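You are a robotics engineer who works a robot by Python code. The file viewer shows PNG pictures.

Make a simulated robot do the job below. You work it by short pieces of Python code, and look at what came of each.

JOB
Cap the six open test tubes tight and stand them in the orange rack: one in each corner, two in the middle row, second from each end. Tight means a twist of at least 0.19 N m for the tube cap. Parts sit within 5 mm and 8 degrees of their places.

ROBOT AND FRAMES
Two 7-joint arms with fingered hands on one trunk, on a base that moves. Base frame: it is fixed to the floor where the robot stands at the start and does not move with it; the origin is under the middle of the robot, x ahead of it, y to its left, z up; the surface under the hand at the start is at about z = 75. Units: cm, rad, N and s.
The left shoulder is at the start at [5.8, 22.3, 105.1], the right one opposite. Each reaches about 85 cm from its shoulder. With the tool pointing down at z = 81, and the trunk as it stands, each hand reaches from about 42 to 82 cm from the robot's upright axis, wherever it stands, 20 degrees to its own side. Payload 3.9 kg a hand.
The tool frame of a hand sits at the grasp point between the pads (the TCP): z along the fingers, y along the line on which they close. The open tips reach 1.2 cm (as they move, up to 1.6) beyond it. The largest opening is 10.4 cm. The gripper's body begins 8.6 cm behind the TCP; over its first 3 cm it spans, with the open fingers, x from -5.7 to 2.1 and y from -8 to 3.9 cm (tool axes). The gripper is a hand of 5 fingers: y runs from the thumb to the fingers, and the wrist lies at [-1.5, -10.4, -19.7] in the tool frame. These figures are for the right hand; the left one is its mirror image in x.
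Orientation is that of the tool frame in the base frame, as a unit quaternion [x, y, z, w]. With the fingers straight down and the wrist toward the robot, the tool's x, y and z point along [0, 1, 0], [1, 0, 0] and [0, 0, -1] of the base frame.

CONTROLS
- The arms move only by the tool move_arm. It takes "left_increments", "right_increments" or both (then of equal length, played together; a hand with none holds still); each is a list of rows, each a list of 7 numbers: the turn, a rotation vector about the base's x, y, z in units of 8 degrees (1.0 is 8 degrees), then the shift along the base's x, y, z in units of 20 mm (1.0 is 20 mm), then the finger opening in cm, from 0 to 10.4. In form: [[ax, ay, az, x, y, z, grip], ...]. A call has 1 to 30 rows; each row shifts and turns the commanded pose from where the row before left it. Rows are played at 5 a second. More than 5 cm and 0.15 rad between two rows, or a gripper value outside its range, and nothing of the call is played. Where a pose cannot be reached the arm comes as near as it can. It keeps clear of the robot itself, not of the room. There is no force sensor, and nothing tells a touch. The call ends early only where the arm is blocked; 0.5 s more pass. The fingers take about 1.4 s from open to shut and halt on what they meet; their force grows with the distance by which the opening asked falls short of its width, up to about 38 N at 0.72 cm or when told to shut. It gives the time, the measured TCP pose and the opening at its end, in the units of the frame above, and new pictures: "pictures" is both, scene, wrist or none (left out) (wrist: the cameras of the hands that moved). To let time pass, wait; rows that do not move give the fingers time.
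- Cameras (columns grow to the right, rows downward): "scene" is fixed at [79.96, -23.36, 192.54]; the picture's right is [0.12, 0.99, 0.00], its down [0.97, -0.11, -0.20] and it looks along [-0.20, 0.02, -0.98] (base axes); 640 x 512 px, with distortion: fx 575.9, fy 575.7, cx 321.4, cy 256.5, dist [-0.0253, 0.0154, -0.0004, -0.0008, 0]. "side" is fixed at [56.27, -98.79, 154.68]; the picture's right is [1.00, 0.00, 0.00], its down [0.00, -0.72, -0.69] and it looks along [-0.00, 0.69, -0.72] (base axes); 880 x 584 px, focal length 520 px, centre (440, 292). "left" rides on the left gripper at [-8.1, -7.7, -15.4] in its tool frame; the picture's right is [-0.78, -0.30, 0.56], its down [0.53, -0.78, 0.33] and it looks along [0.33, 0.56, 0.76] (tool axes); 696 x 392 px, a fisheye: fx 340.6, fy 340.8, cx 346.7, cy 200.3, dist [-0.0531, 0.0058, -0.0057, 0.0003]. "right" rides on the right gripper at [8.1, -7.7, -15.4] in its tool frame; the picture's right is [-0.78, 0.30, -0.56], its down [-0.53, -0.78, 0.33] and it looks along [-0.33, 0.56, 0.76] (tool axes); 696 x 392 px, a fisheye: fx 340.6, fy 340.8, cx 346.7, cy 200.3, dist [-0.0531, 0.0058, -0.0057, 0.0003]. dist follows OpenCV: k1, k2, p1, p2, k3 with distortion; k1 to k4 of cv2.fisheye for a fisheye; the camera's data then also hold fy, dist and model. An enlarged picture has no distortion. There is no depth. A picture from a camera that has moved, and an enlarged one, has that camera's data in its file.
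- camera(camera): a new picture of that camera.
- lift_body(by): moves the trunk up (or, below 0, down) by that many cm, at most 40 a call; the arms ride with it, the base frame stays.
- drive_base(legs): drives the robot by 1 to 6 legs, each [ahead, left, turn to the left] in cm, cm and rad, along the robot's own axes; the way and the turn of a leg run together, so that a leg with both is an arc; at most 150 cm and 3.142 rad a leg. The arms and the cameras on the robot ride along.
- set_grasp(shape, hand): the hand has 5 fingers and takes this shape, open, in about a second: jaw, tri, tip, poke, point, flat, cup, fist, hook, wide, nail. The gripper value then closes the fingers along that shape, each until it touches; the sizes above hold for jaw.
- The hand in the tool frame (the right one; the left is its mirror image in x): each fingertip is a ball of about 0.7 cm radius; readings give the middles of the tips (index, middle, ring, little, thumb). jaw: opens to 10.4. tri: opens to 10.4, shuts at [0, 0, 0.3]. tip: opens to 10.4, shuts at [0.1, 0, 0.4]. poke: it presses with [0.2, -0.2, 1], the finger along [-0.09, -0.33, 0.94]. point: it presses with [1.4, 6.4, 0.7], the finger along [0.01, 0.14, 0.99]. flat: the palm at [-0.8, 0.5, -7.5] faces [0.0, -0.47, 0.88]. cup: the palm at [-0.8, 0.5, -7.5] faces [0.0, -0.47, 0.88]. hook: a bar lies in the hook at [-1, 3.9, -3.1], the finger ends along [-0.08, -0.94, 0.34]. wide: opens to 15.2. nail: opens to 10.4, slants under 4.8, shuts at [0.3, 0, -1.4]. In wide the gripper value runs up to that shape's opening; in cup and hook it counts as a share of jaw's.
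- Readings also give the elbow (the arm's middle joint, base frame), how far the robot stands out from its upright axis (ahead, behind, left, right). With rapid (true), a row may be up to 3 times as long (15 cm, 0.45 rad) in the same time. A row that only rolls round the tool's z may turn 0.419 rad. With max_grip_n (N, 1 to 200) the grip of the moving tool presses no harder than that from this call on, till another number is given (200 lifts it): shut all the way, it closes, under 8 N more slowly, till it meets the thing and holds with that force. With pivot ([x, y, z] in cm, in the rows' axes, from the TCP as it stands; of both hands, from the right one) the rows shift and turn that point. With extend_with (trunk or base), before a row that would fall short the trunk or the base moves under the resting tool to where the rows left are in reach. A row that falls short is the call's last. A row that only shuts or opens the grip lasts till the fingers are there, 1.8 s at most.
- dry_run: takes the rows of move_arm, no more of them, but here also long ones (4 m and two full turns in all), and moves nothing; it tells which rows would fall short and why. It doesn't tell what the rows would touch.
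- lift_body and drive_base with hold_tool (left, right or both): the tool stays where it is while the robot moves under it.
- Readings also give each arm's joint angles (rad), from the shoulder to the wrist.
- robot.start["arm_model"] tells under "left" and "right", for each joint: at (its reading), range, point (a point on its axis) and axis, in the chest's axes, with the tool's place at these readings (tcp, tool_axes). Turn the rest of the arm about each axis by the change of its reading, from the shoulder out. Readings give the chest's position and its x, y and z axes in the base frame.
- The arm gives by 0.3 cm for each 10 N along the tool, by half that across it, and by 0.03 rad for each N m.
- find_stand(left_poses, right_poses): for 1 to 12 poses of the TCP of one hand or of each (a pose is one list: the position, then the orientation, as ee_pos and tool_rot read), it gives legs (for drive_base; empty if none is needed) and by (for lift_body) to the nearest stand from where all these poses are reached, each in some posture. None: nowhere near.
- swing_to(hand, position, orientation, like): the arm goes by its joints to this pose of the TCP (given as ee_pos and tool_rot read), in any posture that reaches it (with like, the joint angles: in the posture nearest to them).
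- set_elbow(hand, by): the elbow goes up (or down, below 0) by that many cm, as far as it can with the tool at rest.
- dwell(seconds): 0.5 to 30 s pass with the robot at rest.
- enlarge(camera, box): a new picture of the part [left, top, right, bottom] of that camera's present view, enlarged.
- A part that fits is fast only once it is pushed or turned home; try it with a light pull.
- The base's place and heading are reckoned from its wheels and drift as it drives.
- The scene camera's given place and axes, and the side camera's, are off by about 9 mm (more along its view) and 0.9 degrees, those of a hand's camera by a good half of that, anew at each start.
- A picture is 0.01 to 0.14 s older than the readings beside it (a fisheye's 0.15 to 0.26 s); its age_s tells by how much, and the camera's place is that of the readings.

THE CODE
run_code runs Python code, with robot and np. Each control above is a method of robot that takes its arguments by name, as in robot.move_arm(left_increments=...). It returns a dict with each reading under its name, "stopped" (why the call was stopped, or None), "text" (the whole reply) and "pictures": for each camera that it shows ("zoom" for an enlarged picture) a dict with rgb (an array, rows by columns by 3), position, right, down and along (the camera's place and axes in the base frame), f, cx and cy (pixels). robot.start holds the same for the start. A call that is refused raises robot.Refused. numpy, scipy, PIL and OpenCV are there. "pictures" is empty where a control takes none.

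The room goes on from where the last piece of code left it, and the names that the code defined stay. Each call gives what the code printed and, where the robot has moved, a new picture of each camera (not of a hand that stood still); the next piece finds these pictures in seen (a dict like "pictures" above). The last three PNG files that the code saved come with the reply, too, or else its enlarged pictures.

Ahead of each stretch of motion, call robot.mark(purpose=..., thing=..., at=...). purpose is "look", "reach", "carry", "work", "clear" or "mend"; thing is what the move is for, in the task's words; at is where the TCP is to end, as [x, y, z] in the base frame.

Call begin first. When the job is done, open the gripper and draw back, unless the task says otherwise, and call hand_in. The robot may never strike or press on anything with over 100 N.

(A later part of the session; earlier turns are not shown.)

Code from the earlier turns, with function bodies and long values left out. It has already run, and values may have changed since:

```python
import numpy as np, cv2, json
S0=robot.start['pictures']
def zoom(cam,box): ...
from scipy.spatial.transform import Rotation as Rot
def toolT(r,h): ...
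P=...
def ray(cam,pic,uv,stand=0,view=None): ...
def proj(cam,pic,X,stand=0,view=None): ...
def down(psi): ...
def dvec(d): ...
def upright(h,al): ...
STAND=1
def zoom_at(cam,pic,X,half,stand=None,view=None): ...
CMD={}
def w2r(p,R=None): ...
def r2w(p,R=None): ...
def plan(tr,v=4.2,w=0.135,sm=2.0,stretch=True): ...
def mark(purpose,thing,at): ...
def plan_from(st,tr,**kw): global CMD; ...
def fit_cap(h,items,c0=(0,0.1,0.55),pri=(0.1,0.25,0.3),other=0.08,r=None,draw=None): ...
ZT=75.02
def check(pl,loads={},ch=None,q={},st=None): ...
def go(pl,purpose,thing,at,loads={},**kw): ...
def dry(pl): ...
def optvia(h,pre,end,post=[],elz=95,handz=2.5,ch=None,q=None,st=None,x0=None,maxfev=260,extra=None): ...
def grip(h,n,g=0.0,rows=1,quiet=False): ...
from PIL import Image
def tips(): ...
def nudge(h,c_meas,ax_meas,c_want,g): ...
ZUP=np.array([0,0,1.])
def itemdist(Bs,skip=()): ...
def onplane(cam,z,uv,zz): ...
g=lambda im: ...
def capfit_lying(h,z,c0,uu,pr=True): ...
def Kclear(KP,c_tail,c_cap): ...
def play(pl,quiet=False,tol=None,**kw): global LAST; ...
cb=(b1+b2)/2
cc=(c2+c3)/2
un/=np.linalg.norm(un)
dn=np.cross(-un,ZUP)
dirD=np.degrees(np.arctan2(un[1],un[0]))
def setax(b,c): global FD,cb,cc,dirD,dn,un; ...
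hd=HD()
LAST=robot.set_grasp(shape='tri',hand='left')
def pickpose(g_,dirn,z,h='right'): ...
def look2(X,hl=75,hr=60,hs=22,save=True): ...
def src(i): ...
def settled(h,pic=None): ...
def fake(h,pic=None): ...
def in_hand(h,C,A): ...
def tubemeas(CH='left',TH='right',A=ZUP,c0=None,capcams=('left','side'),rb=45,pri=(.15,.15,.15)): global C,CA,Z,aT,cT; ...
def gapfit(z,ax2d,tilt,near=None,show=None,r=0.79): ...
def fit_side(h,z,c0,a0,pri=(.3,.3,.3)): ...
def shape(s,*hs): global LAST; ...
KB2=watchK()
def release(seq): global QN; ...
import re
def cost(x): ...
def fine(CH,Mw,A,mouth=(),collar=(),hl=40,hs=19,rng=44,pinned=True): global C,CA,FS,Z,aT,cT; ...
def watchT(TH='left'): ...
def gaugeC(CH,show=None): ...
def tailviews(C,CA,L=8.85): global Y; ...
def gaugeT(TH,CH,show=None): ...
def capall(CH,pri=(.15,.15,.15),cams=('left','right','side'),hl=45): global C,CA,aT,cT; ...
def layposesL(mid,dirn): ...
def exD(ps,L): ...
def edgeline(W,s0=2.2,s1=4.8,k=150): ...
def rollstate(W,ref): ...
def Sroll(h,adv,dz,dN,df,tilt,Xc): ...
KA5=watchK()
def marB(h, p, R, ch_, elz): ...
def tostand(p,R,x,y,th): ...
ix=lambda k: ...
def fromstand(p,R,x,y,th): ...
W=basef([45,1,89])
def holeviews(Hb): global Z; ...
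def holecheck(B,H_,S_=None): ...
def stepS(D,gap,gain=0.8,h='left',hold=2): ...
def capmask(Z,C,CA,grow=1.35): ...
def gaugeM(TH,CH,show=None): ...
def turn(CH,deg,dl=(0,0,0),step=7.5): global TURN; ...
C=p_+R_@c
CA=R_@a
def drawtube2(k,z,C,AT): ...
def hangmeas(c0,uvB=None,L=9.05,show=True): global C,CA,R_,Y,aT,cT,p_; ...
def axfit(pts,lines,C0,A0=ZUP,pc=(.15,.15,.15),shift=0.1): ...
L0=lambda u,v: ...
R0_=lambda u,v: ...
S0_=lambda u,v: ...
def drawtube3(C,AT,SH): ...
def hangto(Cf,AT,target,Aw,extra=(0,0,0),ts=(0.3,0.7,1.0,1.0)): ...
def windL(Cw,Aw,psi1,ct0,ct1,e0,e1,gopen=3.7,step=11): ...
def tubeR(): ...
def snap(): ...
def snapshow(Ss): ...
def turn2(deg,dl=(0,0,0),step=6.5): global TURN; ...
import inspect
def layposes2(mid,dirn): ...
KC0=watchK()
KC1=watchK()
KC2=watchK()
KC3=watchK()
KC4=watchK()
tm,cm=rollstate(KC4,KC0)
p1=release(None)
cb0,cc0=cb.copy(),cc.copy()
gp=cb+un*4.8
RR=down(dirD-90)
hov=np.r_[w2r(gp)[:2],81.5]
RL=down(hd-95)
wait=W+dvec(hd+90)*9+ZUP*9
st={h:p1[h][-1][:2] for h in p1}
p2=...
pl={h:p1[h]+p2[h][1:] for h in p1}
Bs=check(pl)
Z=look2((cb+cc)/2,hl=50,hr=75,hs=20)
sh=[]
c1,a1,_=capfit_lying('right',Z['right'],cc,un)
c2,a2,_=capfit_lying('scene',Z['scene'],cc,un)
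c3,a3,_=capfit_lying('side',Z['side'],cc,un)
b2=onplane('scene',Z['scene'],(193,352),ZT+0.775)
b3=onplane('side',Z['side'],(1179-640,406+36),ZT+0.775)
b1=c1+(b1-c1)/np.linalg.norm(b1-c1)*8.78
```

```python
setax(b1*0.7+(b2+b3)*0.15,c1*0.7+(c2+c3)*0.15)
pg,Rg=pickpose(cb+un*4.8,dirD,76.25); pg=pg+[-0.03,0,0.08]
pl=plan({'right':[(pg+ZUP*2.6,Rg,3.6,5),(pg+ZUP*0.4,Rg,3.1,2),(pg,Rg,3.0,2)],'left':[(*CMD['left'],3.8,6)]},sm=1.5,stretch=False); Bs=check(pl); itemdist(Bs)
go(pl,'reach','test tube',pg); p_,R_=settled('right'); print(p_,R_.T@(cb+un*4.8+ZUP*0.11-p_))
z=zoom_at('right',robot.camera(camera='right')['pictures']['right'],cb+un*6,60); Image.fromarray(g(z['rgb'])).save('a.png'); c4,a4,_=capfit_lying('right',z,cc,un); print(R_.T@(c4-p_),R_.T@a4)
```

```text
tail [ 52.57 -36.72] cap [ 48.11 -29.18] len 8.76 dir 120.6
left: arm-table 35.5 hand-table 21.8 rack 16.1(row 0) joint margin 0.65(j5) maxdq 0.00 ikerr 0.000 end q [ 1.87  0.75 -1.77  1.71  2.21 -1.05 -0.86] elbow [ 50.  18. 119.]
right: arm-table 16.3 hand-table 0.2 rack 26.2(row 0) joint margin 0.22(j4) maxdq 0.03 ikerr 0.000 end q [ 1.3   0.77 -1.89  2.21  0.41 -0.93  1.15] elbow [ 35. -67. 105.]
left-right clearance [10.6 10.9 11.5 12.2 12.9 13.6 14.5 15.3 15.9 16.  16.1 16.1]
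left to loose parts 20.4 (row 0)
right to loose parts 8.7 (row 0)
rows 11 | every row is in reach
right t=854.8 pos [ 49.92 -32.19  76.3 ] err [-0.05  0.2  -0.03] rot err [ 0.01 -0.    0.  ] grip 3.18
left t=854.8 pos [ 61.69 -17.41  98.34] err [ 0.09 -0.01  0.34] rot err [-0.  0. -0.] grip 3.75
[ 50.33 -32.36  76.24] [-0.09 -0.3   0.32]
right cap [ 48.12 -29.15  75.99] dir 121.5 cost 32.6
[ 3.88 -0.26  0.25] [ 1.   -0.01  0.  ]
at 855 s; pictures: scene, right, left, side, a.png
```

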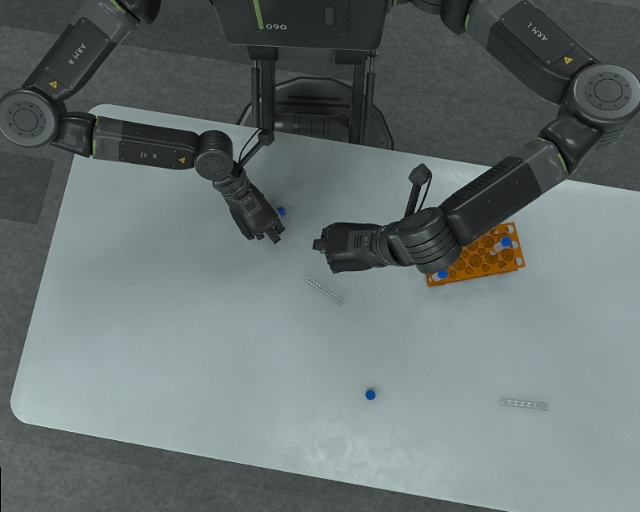

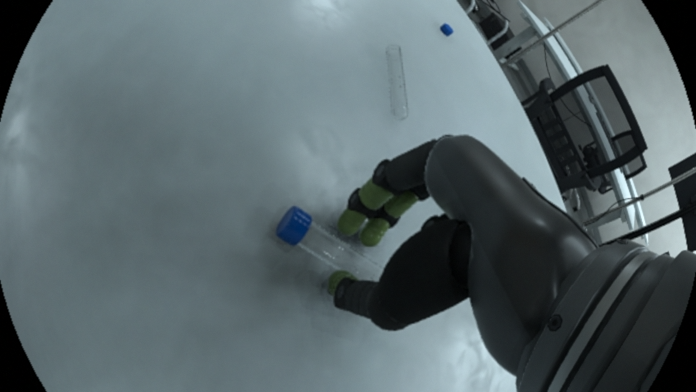

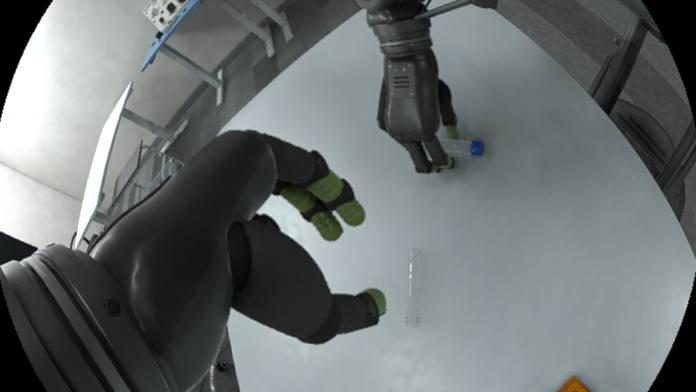

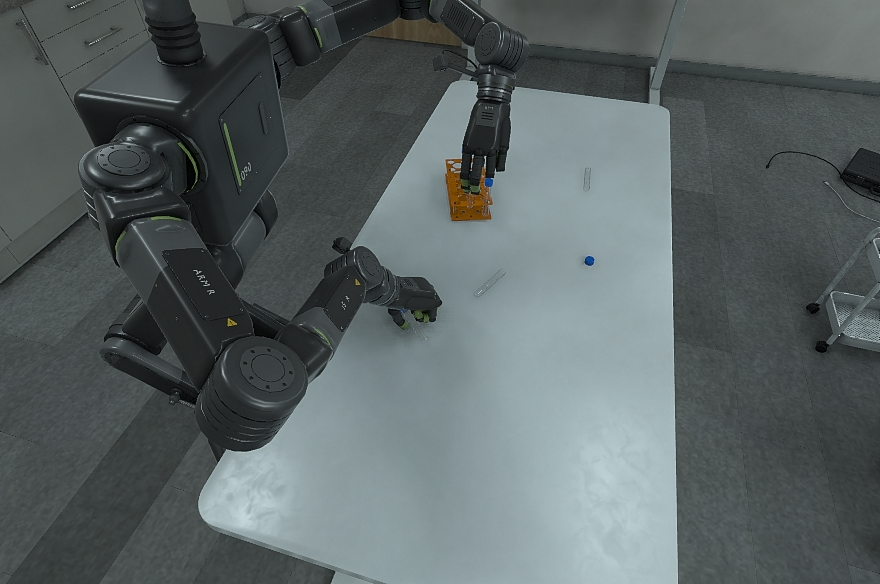

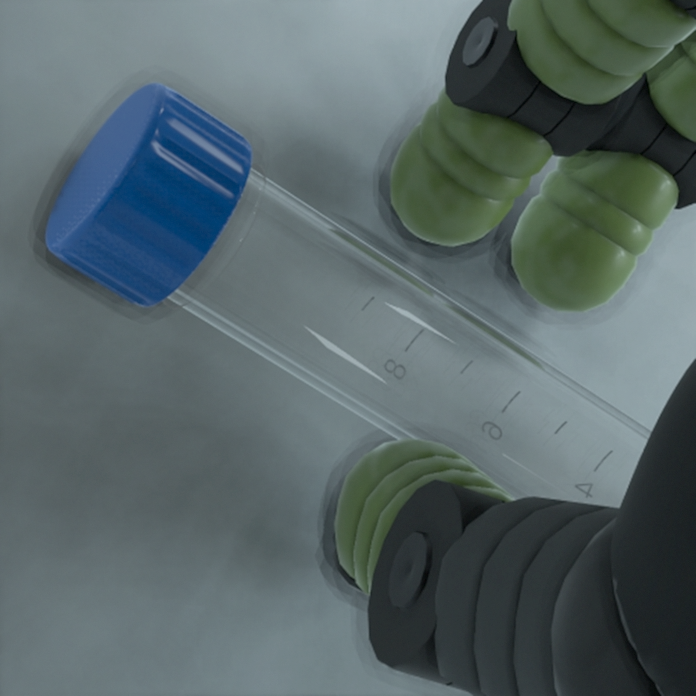

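```python
gapfit(z,np.array([.83,.56]),15,r=0.855)
mark('reach','test tube',pg); grip('right',8); tips(); assert 0.65<LAST['right_grip_width']<1.6
TG=np.array([0,-0.1,0.35]); LOADR={'right':((4.2,-.1,.35),(-5,-.1,.35))}; p,R=CMD['right']; RU=upright('right',hd+120); pU=W-RU@TG
wr=optvia('right',[(p+ZUP*0.5,R,0.0,2),(p+ZUP*3.0,R,0.0,2)],(pU,RU,0.0),elz=88,maxfev=80)
CT=np.array([0,0.13,0.15]); RL=down(hd-95); pLh=W+ZUP*(3.9+2.6)-RL@CT
pl=plan({'right':wr,'left':[(None,None,3.8,10),(pLh+ZUP*2,RL,3.8,7),(pLh,RL,3.6,2)]},sm=2); Bs=check(pl,loads=LOADR); itemdist(Bs); d_=dry(pl)
z=zoom_at('right',robot.camera(camera='right')['pictures']['right'],cb+un*6,60); Image.fromarray(g(z['rgb'])).save('a.png')
```

```text
collar line 0.828 below cap centre; tilt 15 cost 10 score 67
right t=856.4 pos [ 49.92 -32.19  76.3 ] err [-0.05  0.2  -0.03] rot err [ 0.01 -0.    0.  ] grip 1.22
left w 3.79 [[-0.91, 2.58, 0.44], [0.9, 2.6, 0.42], [0.0, -2.63, 0.22]]
right w 1.22 [[0.86, 1.17, 0.31], [-0.73, 1.17, 0.34], [0.0, -1.45, 0.27]]
right via [ 0.27  0.07 -0.1  -0.3   0.39 -0.2 ] cost 0.98
left: arm-table 35.7 hand-table 19.5 rack 18.5(row 0) joint margin 0.64(j5) maxdq 0.03 ikerr 0.000 end q [ 1.85  0.52 -1.82  1.64  2.17 -0.9  -0.74] elbow [ 53.  11. 120.]
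right: arm-table 8.0 hand-table -0.0 rack 23.7(row 12) joint margin 0.27(j4) maxdq 0.17 ikerr 0.000 end q [ 0.74  0.58 -0.99  1.41  2.55 -0.81 -0.17] elbow [ 31. -61.  92.]
left-right clearance [16.1 16.1 16.  15.7 15.1 14.4 13.5 12.7 11.8  9.5  7.8  6.4  5.4  5.6  6.5  7.1  6.   5.2  4.3  2.9  1.9  1.5]
left to loose parts 18.1 (row 21)
right to loose parts 6.4 (row 18)
rows 21 | every row is in reach
at 856 s; pictures: scene, right, side, a.png
```

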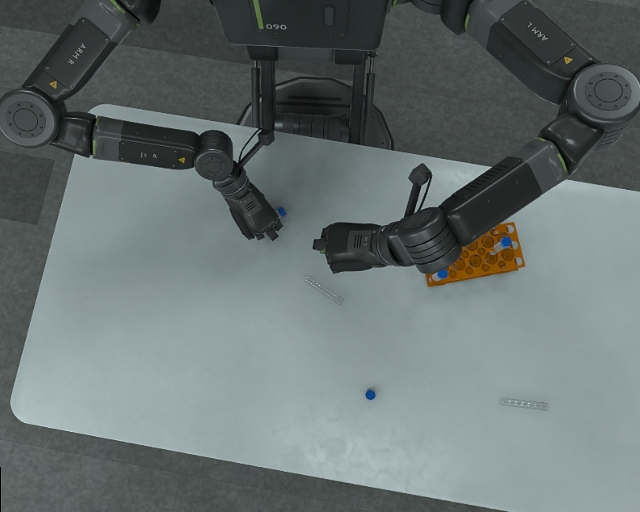

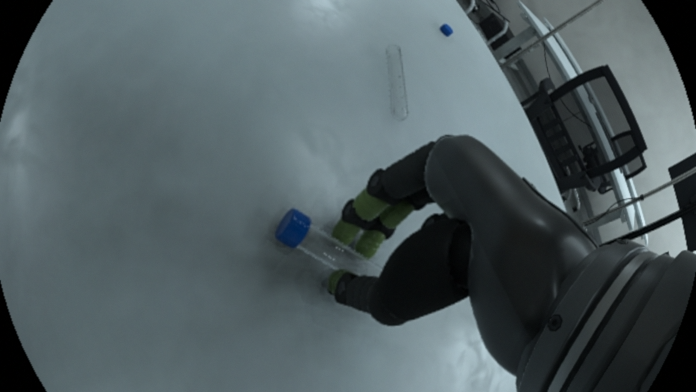

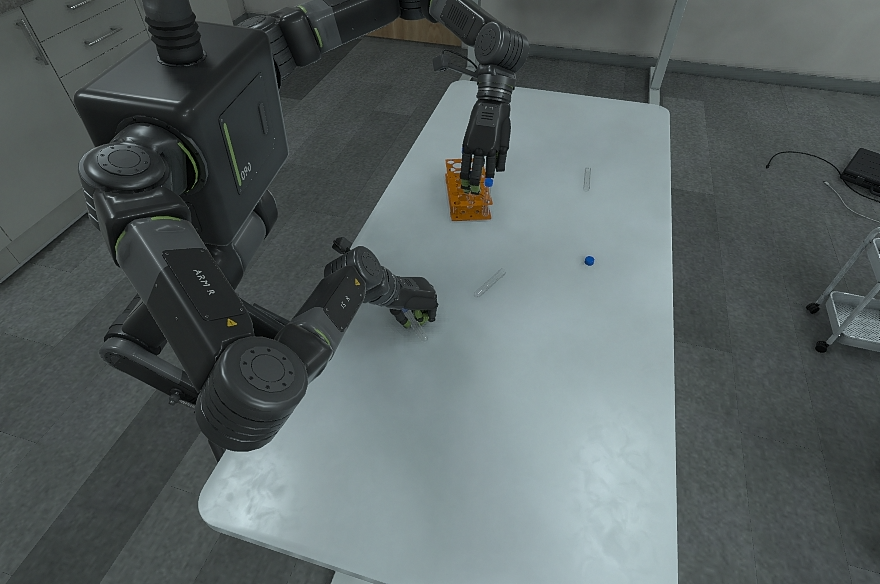

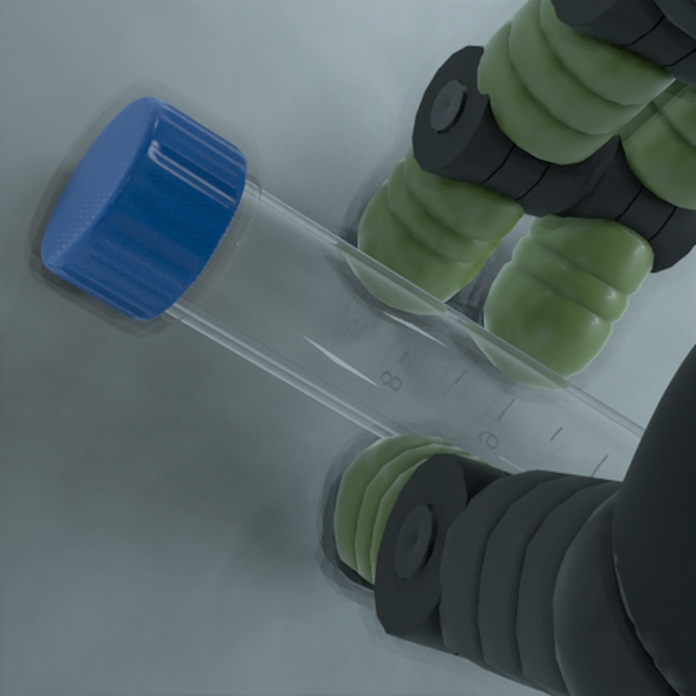

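```python
go(pl,'carry','test tube',pU); tips(); print(LAST['right_joint angles'])
cT=np.array([0,0.13,2.75]); A2=tubemeas(pri=(.4,.4,.4),rb=45); x_,a_=in_hand('right',C,A2)
sh=[]; gapfit(Z['right'],np.array([.87,.49]),15,show=sh,r=0.855); gapfit(Z['side'],np.array([0,1.]),47,show=sh,r=0.855); gaugeT('right','left',sh); Image.fromarray(np.hstack(sh)).save('b.png')
```

```text
rows 21 | every row is in reach
right t=861.8 pos [ 60.29 -26.5   88.85] err [-0.1   0.08 -0.15] rot err [0.   0.01 0.  ] grip 1.07
left t=861.8 pos [ 60.32 -26.    95.85] err [0.12 0.16 0.2 ] rot err [-0.  0. -0.] grip 3.66
left w 3.66 [[-0.87, 2.48, 0.39], [0.89, 2.53, 0.43], [-0.04, -2.62, 0.31]]
right w 1.07 [[0.87, 1.09, 0.43], [-0.86, 1.06, 0.48], [0.0, -1.45, 0.27]]
[0.705, 0.562, -0.934, 1.426, 2.48, -0.815, -0.12]
cap centre [-0.17  0.11  2.87] +- [0.03 0.03 0.07] tilt deg (x,y) [1.8 1.4] +- [1.1 1.5] shifts [ 0.   -0.    0.04  0.27] cost 7.0
tube axis deg [ 2.6 -5.4] resid [ 0.3 -3.5  5.5] offsets px [np.float64(16.0), np.float64(19.5), np.float64(5.75)]
tube in right [ 0.   -0.23  1.08] axis [ 0.99  0.   -0.11] cap at x=4.09
collar line 0.680 below cap centre; tilt 2 cost 1150 score 91
collar line 0.824 below cap centre; tilt 44 cost 1 score 424
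collar line 0.872 below cap centre; tilt -5 cost 2761 score 51
at 862 s; pictures: scene, right, left, side, a.png, b.png
```

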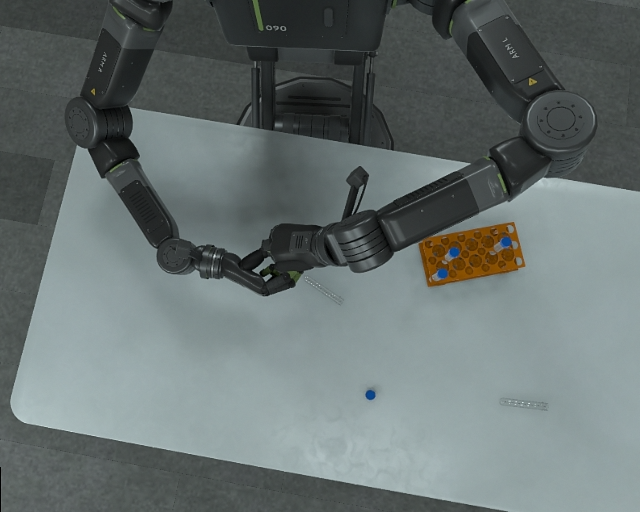

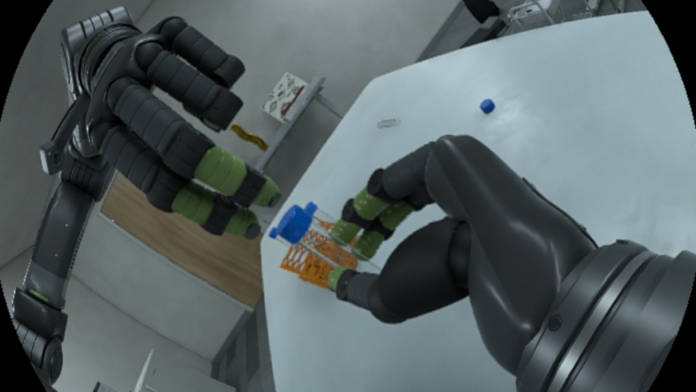

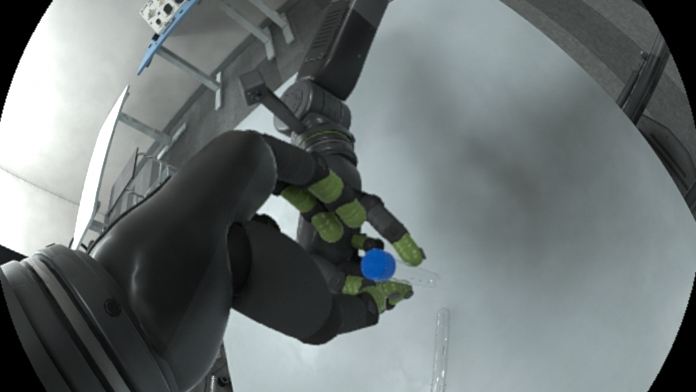

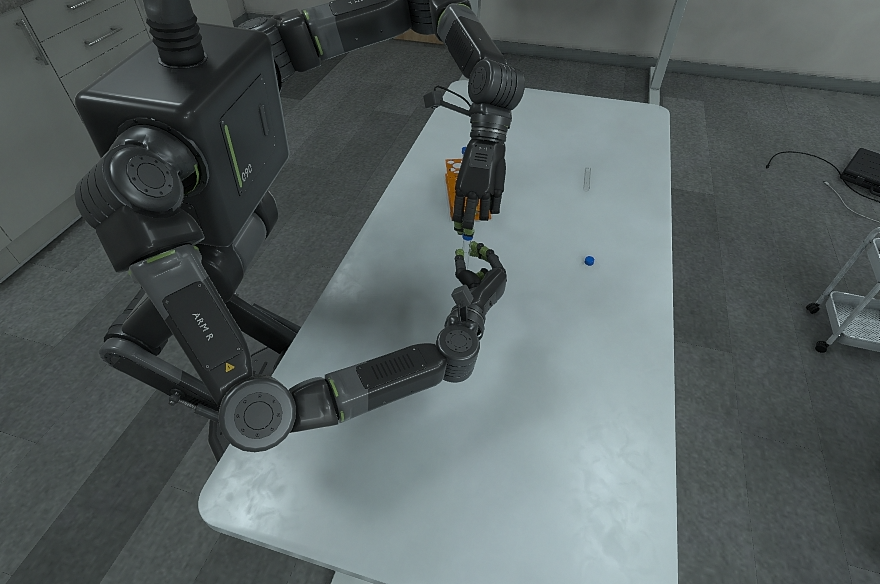

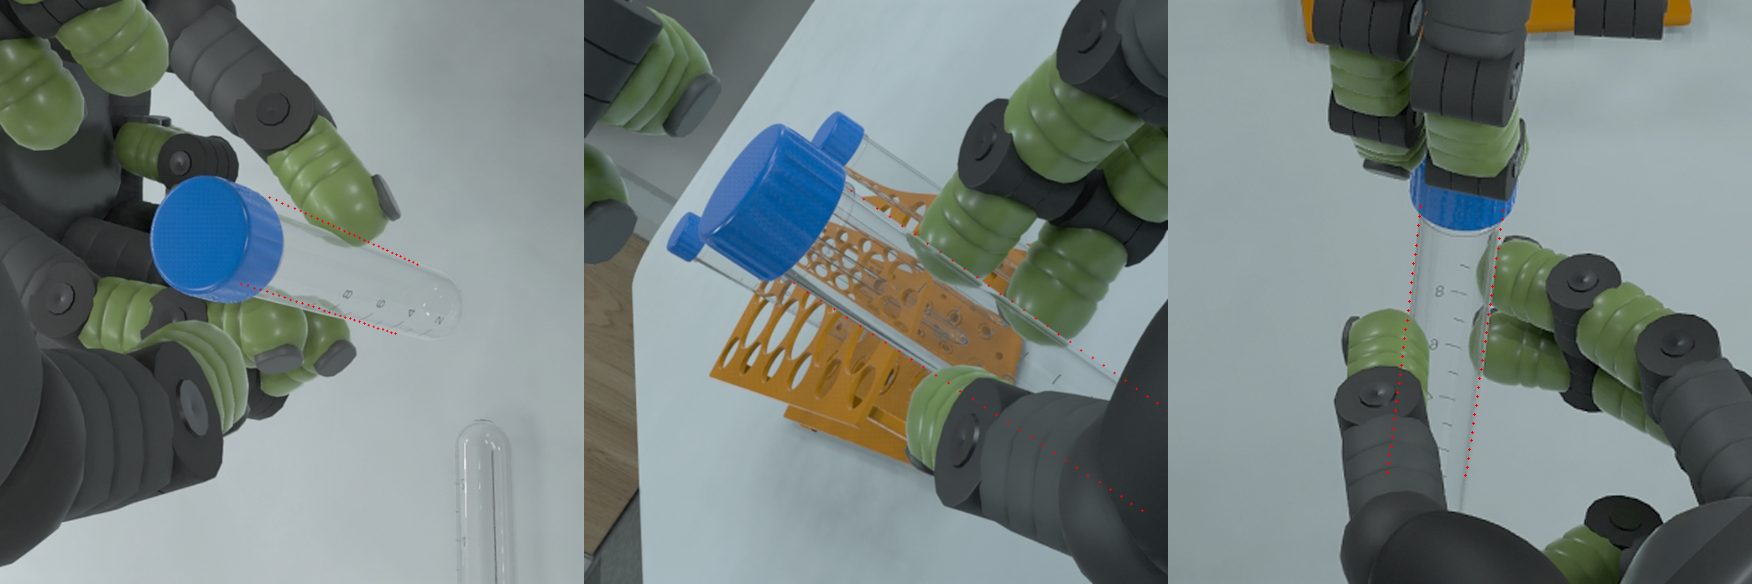

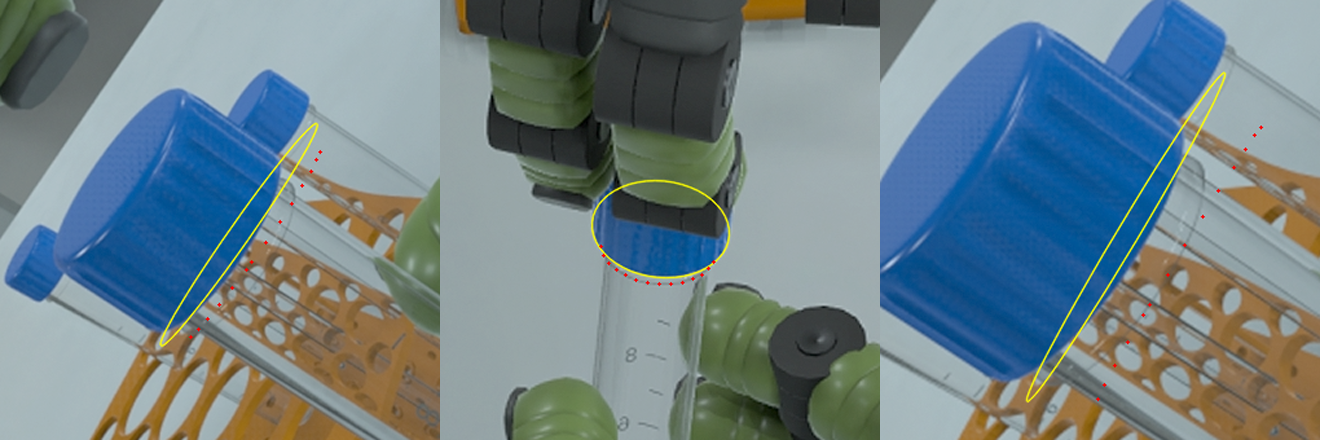

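```python
def paint(z,circ,col=(20,20,20)):
    z=dict(z); im=z['rgb'].copy()
    for x,y,r in circ: cv2.circle(im,(int(x),int(y)),int(r),col,-1)
    z['rgb']=im; return z
k=696/584; zm=paint(Z['right'],[(257*k,136*k,33*k),(102*k,238*k,29*k)]); sh=[]
gapfit(zm,np.array([.85,.52]),15,show=sh,r=0.855)
for hl in(48,40):
    z=zoom_at('right',robot.camera(camera='right')['pictures']['right'],C-ZUP*0.5,hl); cs=[]
    for (x,y,r) in [(257*k,136*k,33*k),(102*k,238*k,29*k)]:
        o,d=ray('right',Z['right'],(x,y),STAND); u=proj('right',z,np.array([o+d*30]),STAND)[0]; cs.append((u[0],u[1],r*70/hl))
    gapfit(paint(z,cs),np.array([.85,.52]),15,show=sh,r=0.855)
for hl in(30,19,14):
    z=zoom_at('side',S0['side'],C-ZUP*1.0,hl); gapfit(z,np.array([0,1.]),47,show=sh if hl==19 else None,r=0.855)
Image.fromarray(np.hstack(sh)).save('b.png')
```

```text
collar line 0.828 below cap centre; tilt 15 cost 4 score 221
collar line 0.824 below cap centre; tilt 15 cost 10 score 199
collar line 0.824 below cap centre; tilt 15 cost 11 score 202
collar line 0.820 below cap centre; tilt 44 cost 1 score 440
collar line 0.816 below cap centre; tilt 44 cost 2 score 453
collar line 0.812 below cap centre; tilt 43 cost 3 score 451
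at 862 s; pictures: b.png
```

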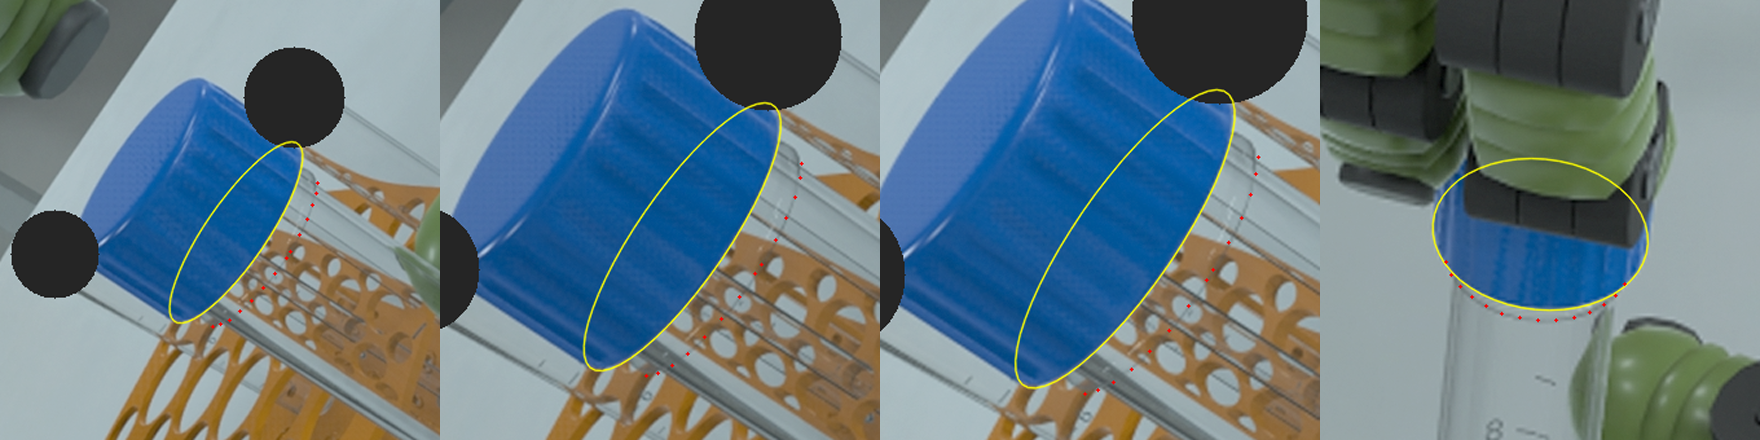

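```python
tC,cC=np.array([52.45,-36.62,ZT+0.775]),np.array([47.95,-29.07,ZT+0.98])
for nm,W_,cmv in(('KC1',KC1,0.26),('KC2',KC2,0.52),('KC3',KC3,0.79),('KC4',KC4,0.93)):
    c_=cc0+np.cross(-(cc0-cb0)*[1,1,0]/8.82,ZUP)*cmv+[-0.02,0.04,0]
    KPa={h:(*r2w(*toolT(W_['rd'],h)),None) for h in('right','left')}; print(nm,Kclear(KPa,tC,c_))
print(KA5['rd']['robot x, y, heading'],[k for k in P if 'stand' in k])
zA=KA5['scene']; Image.fromarray(np.vstack([np.hstack([g(W_['side']['rgb'])[40:420,150:750] for W_ in(KB2,KA5,KC4)]),np.hstack([g(W_['scene']['rgb'])[60:440,20:620] for W_ in(KB2,KA5,KC4)])])).save('a.png')
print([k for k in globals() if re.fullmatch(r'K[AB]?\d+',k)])
```

```text
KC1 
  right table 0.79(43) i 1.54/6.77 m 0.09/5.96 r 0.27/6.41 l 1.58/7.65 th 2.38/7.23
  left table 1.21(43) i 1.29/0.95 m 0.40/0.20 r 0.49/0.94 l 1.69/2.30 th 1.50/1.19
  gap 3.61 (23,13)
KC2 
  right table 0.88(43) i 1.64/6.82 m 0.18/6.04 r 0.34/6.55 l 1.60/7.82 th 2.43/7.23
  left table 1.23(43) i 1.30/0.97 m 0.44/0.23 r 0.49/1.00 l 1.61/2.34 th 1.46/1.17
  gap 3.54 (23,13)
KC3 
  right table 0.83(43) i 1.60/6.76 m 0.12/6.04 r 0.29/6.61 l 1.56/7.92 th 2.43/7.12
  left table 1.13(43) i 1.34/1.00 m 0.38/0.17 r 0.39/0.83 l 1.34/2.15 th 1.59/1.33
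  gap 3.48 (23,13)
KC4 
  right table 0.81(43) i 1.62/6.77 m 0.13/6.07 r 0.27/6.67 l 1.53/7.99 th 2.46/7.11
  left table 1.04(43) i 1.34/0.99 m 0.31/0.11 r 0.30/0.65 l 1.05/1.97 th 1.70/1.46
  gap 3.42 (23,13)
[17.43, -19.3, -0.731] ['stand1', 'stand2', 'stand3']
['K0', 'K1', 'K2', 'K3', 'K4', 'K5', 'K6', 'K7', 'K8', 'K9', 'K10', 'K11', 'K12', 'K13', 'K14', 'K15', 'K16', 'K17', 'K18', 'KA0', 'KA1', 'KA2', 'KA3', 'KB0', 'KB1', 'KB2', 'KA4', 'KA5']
at 862 s; pictures: a.png
```

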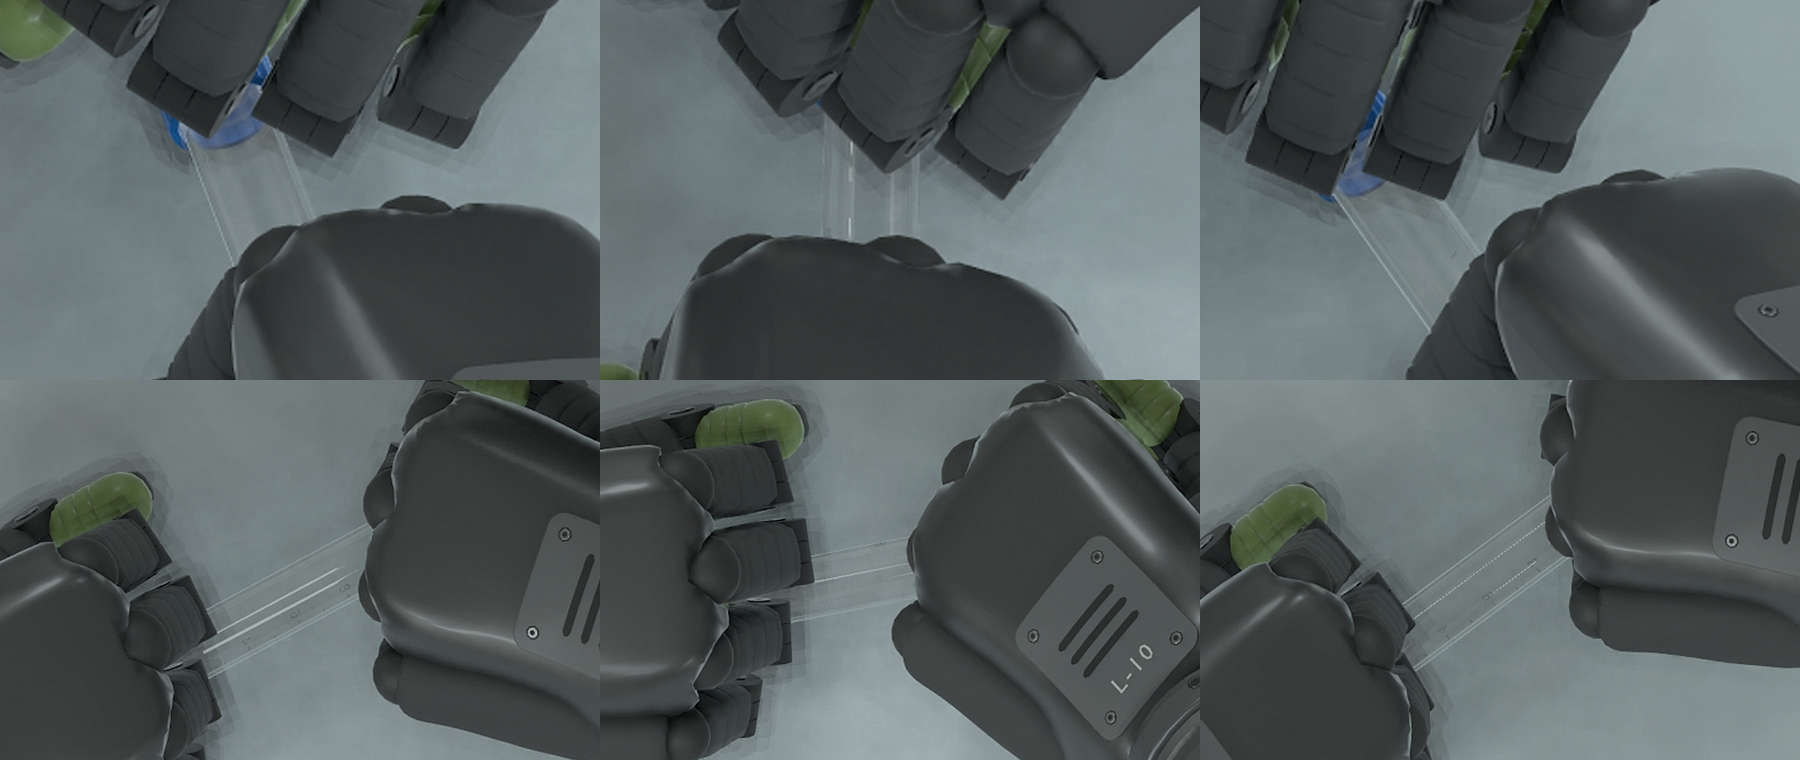

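```python
o,d=ray('left',Z['left'],(433*k,307*k),STAND); o2,d2=ray('side',Z['side'],(1429-1168+148,480),STAND)
# tail on the left ray, 8.8 from the cap
bq=(C-o)@d; cq=(C-o)@(C-o)-8.8**2; t=bq+np.sqrt(bq*bq-cq); B=o+d*t; Ax=(C-B)/8.8; print(B,np.degrees(Ax[:2]),np.degrees(CA[:2]),np.degrees(A2[:2]))
n_=np.cross(d2,C-o2); n_/=np.linalg.norm(n_); print('tail off the side plane',(B-C)@n_); x_,a_=in_hand('right',C,Ax)
cH,aH=fit_side('right',zm,(3.9,-0.2,0.25),(1,0,0)); print(np.degrees((settled('right')[1]@aH)[:2]))
```

```text
[ 59.85 -25.75  84.12] [ 2.73 -1.65] [ 1.34 -1.77] [ 2.6  -5.45]
tail off the side plane -0.06955341505401641
tube in right [ 0.   -0.34  0.83] axis [ 1.    0.03 -0.04] cap at x=4.09
cap in right [ 3.86 -0.12  0.32] axis [ 1.    0.03 -0.03] cost 2.0
[ 2.64 -1.08]
at 862 s; pictures: none, as the robot has not moved
```

```python
Ax=np.array([np.radians(2.5),np.radians(-1.4),1]); Ax/=np.linalg.norm(Ax); p_,R_=settled('left'); CT=np.array([0.03,0.08,0.25]); wp=nudge('left',cT,R_.T@-Ax,CT,2.8); print(wp[0]-CMD['left'][0],np.degrees(Rot.from_matrix(wp[1]@CMD['left'][1].T).as_rotvec()))
pl=plan({'left':[(wp[0]+Ax*1.2,wp[1],3.4,2),wp+(2,)]},sm=1.2); mark('reach','tube cap',wp[0]); play(pl)
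z=zoom('left',[305,205,405,305]); c,a,ims=fit_cap('left',[('left',z)],c0=CT,pri=(.3,.3,.1),r=fake('left')); Image.fromarray(g(z['rgb'])).save('a.png')
cT=c.copy(); capall('left',pri=(.2,.2,.2),cams=('left','side'))
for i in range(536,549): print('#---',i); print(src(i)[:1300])
```

```text
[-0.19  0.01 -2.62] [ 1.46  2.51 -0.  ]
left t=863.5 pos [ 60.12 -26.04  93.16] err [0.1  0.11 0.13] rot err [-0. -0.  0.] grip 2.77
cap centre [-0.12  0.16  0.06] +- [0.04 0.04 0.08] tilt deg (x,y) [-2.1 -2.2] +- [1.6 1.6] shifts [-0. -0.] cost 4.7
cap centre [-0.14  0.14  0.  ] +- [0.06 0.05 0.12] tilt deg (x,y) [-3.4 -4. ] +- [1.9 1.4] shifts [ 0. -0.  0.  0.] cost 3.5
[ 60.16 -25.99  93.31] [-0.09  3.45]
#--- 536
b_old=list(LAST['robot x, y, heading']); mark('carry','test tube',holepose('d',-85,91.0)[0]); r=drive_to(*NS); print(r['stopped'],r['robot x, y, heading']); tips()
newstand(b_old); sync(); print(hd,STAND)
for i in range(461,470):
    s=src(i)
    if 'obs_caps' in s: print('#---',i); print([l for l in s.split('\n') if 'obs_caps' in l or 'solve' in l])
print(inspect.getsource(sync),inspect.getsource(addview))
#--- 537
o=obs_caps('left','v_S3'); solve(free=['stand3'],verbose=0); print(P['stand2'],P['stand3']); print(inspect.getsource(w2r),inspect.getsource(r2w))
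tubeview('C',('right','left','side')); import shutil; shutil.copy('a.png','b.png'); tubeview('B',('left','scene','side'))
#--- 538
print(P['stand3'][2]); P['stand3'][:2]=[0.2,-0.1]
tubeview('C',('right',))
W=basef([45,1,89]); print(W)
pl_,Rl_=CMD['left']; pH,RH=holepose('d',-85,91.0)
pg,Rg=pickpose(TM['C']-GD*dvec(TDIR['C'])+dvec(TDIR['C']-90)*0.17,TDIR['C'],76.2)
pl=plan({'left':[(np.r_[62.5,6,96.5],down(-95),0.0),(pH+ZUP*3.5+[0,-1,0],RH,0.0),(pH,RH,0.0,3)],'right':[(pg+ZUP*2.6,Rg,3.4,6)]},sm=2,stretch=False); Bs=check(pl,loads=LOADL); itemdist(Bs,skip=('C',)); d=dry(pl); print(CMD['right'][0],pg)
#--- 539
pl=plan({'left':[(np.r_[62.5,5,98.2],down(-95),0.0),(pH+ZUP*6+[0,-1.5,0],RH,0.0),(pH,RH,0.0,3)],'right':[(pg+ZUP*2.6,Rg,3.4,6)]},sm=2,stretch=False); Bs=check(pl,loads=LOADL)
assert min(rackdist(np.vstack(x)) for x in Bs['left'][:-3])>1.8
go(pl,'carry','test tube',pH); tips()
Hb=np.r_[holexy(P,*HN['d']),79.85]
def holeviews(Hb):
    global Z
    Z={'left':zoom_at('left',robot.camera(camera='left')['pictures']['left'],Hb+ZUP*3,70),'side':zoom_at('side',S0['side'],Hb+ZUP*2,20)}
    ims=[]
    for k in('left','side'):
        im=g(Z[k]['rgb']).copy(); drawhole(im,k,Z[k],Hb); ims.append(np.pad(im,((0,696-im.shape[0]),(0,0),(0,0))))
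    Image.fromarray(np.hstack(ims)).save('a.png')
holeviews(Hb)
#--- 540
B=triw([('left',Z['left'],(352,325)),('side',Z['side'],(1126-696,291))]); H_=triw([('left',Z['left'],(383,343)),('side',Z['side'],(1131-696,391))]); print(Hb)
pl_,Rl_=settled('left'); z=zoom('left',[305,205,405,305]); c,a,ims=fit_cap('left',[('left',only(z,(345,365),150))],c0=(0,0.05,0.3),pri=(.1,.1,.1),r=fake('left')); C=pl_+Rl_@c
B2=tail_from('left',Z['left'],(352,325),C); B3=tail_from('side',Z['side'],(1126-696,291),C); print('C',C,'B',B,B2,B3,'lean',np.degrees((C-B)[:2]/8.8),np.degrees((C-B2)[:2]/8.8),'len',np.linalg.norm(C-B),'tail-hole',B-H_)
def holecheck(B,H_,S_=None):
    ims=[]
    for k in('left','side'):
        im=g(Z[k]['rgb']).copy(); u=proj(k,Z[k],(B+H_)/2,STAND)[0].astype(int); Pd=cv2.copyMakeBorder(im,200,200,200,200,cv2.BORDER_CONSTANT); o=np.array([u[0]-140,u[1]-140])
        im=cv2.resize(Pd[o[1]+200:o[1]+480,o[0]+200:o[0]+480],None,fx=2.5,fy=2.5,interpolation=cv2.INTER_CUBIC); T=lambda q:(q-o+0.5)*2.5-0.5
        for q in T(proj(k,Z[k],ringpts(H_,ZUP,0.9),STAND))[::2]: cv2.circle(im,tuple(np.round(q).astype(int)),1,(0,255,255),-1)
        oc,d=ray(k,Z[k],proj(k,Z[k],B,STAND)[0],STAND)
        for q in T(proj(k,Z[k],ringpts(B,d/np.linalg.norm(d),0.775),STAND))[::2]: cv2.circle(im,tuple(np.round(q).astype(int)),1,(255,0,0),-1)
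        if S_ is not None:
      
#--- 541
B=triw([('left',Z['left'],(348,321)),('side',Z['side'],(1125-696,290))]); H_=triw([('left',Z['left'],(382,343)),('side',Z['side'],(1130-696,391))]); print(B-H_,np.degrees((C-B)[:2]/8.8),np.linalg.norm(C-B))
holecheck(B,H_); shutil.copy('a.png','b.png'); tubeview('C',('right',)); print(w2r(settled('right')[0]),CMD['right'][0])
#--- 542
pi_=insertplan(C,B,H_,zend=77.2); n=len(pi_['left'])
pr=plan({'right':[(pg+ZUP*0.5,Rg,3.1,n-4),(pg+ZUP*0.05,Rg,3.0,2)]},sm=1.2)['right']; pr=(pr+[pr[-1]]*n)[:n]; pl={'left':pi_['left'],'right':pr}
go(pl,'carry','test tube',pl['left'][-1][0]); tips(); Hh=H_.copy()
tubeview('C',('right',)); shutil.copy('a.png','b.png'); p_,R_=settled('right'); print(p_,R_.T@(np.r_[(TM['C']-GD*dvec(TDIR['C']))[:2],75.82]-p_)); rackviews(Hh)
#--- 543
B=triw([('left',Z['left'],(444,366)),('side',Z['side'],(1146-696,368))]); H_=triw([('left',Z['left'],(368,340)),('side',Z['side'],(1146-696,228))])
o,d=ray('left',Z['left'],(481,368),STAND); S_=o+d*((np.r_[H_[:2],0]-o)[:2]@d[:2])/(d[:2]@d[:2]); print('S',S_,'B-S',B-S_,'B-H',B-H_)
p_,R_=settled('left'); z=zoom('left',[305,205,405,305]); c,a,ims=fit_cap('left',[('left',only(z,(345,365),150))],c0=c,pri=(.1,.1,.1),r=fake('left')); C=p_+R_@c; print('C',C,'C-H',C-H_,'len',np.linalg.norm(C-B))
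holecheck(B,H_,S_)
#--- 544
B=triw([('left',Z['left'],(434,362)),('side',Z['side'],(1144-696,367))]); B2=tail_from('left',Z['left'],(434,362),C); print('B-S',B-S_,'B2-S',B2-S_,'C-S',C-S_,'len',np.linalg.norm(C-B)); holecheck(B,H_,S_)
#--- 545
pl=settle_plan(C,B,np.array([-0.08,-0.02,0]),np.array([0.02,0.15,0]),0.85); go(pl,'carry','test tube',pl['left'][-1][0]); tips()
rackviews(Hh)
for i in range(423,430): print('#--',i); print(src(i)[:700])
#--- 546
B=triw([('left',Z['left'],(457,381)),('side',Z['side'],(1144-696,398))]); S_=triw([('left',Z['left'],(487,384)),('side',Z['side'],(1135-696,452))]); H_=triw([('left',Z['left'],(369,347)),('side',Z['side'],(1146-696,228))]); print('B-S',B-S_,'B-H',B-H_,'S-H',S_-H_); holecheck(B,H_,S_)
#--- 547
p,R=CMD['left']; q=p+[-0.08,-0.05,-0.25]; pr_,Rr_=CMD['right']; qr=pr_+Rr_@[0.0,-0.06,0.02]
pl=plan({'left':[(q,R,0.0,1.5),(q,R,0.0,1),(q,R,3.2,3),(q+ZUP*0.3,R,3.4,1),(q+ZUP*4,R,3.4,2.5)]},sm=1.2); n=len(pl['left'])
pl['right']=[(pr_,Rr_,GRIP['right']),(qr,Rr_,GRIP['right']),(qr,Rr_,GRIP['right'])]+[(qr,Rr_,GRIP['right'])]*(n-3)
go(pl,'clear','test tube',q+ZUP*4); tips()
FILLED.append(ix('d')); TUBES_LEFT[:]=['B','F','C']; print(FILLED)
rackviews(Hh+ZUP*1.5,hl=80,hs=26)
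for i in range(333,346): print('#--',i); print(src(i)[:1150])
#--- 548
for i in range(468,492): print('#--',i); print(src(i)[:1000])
at 864 s; pictures: scene, left, side, a.png, b.png
```

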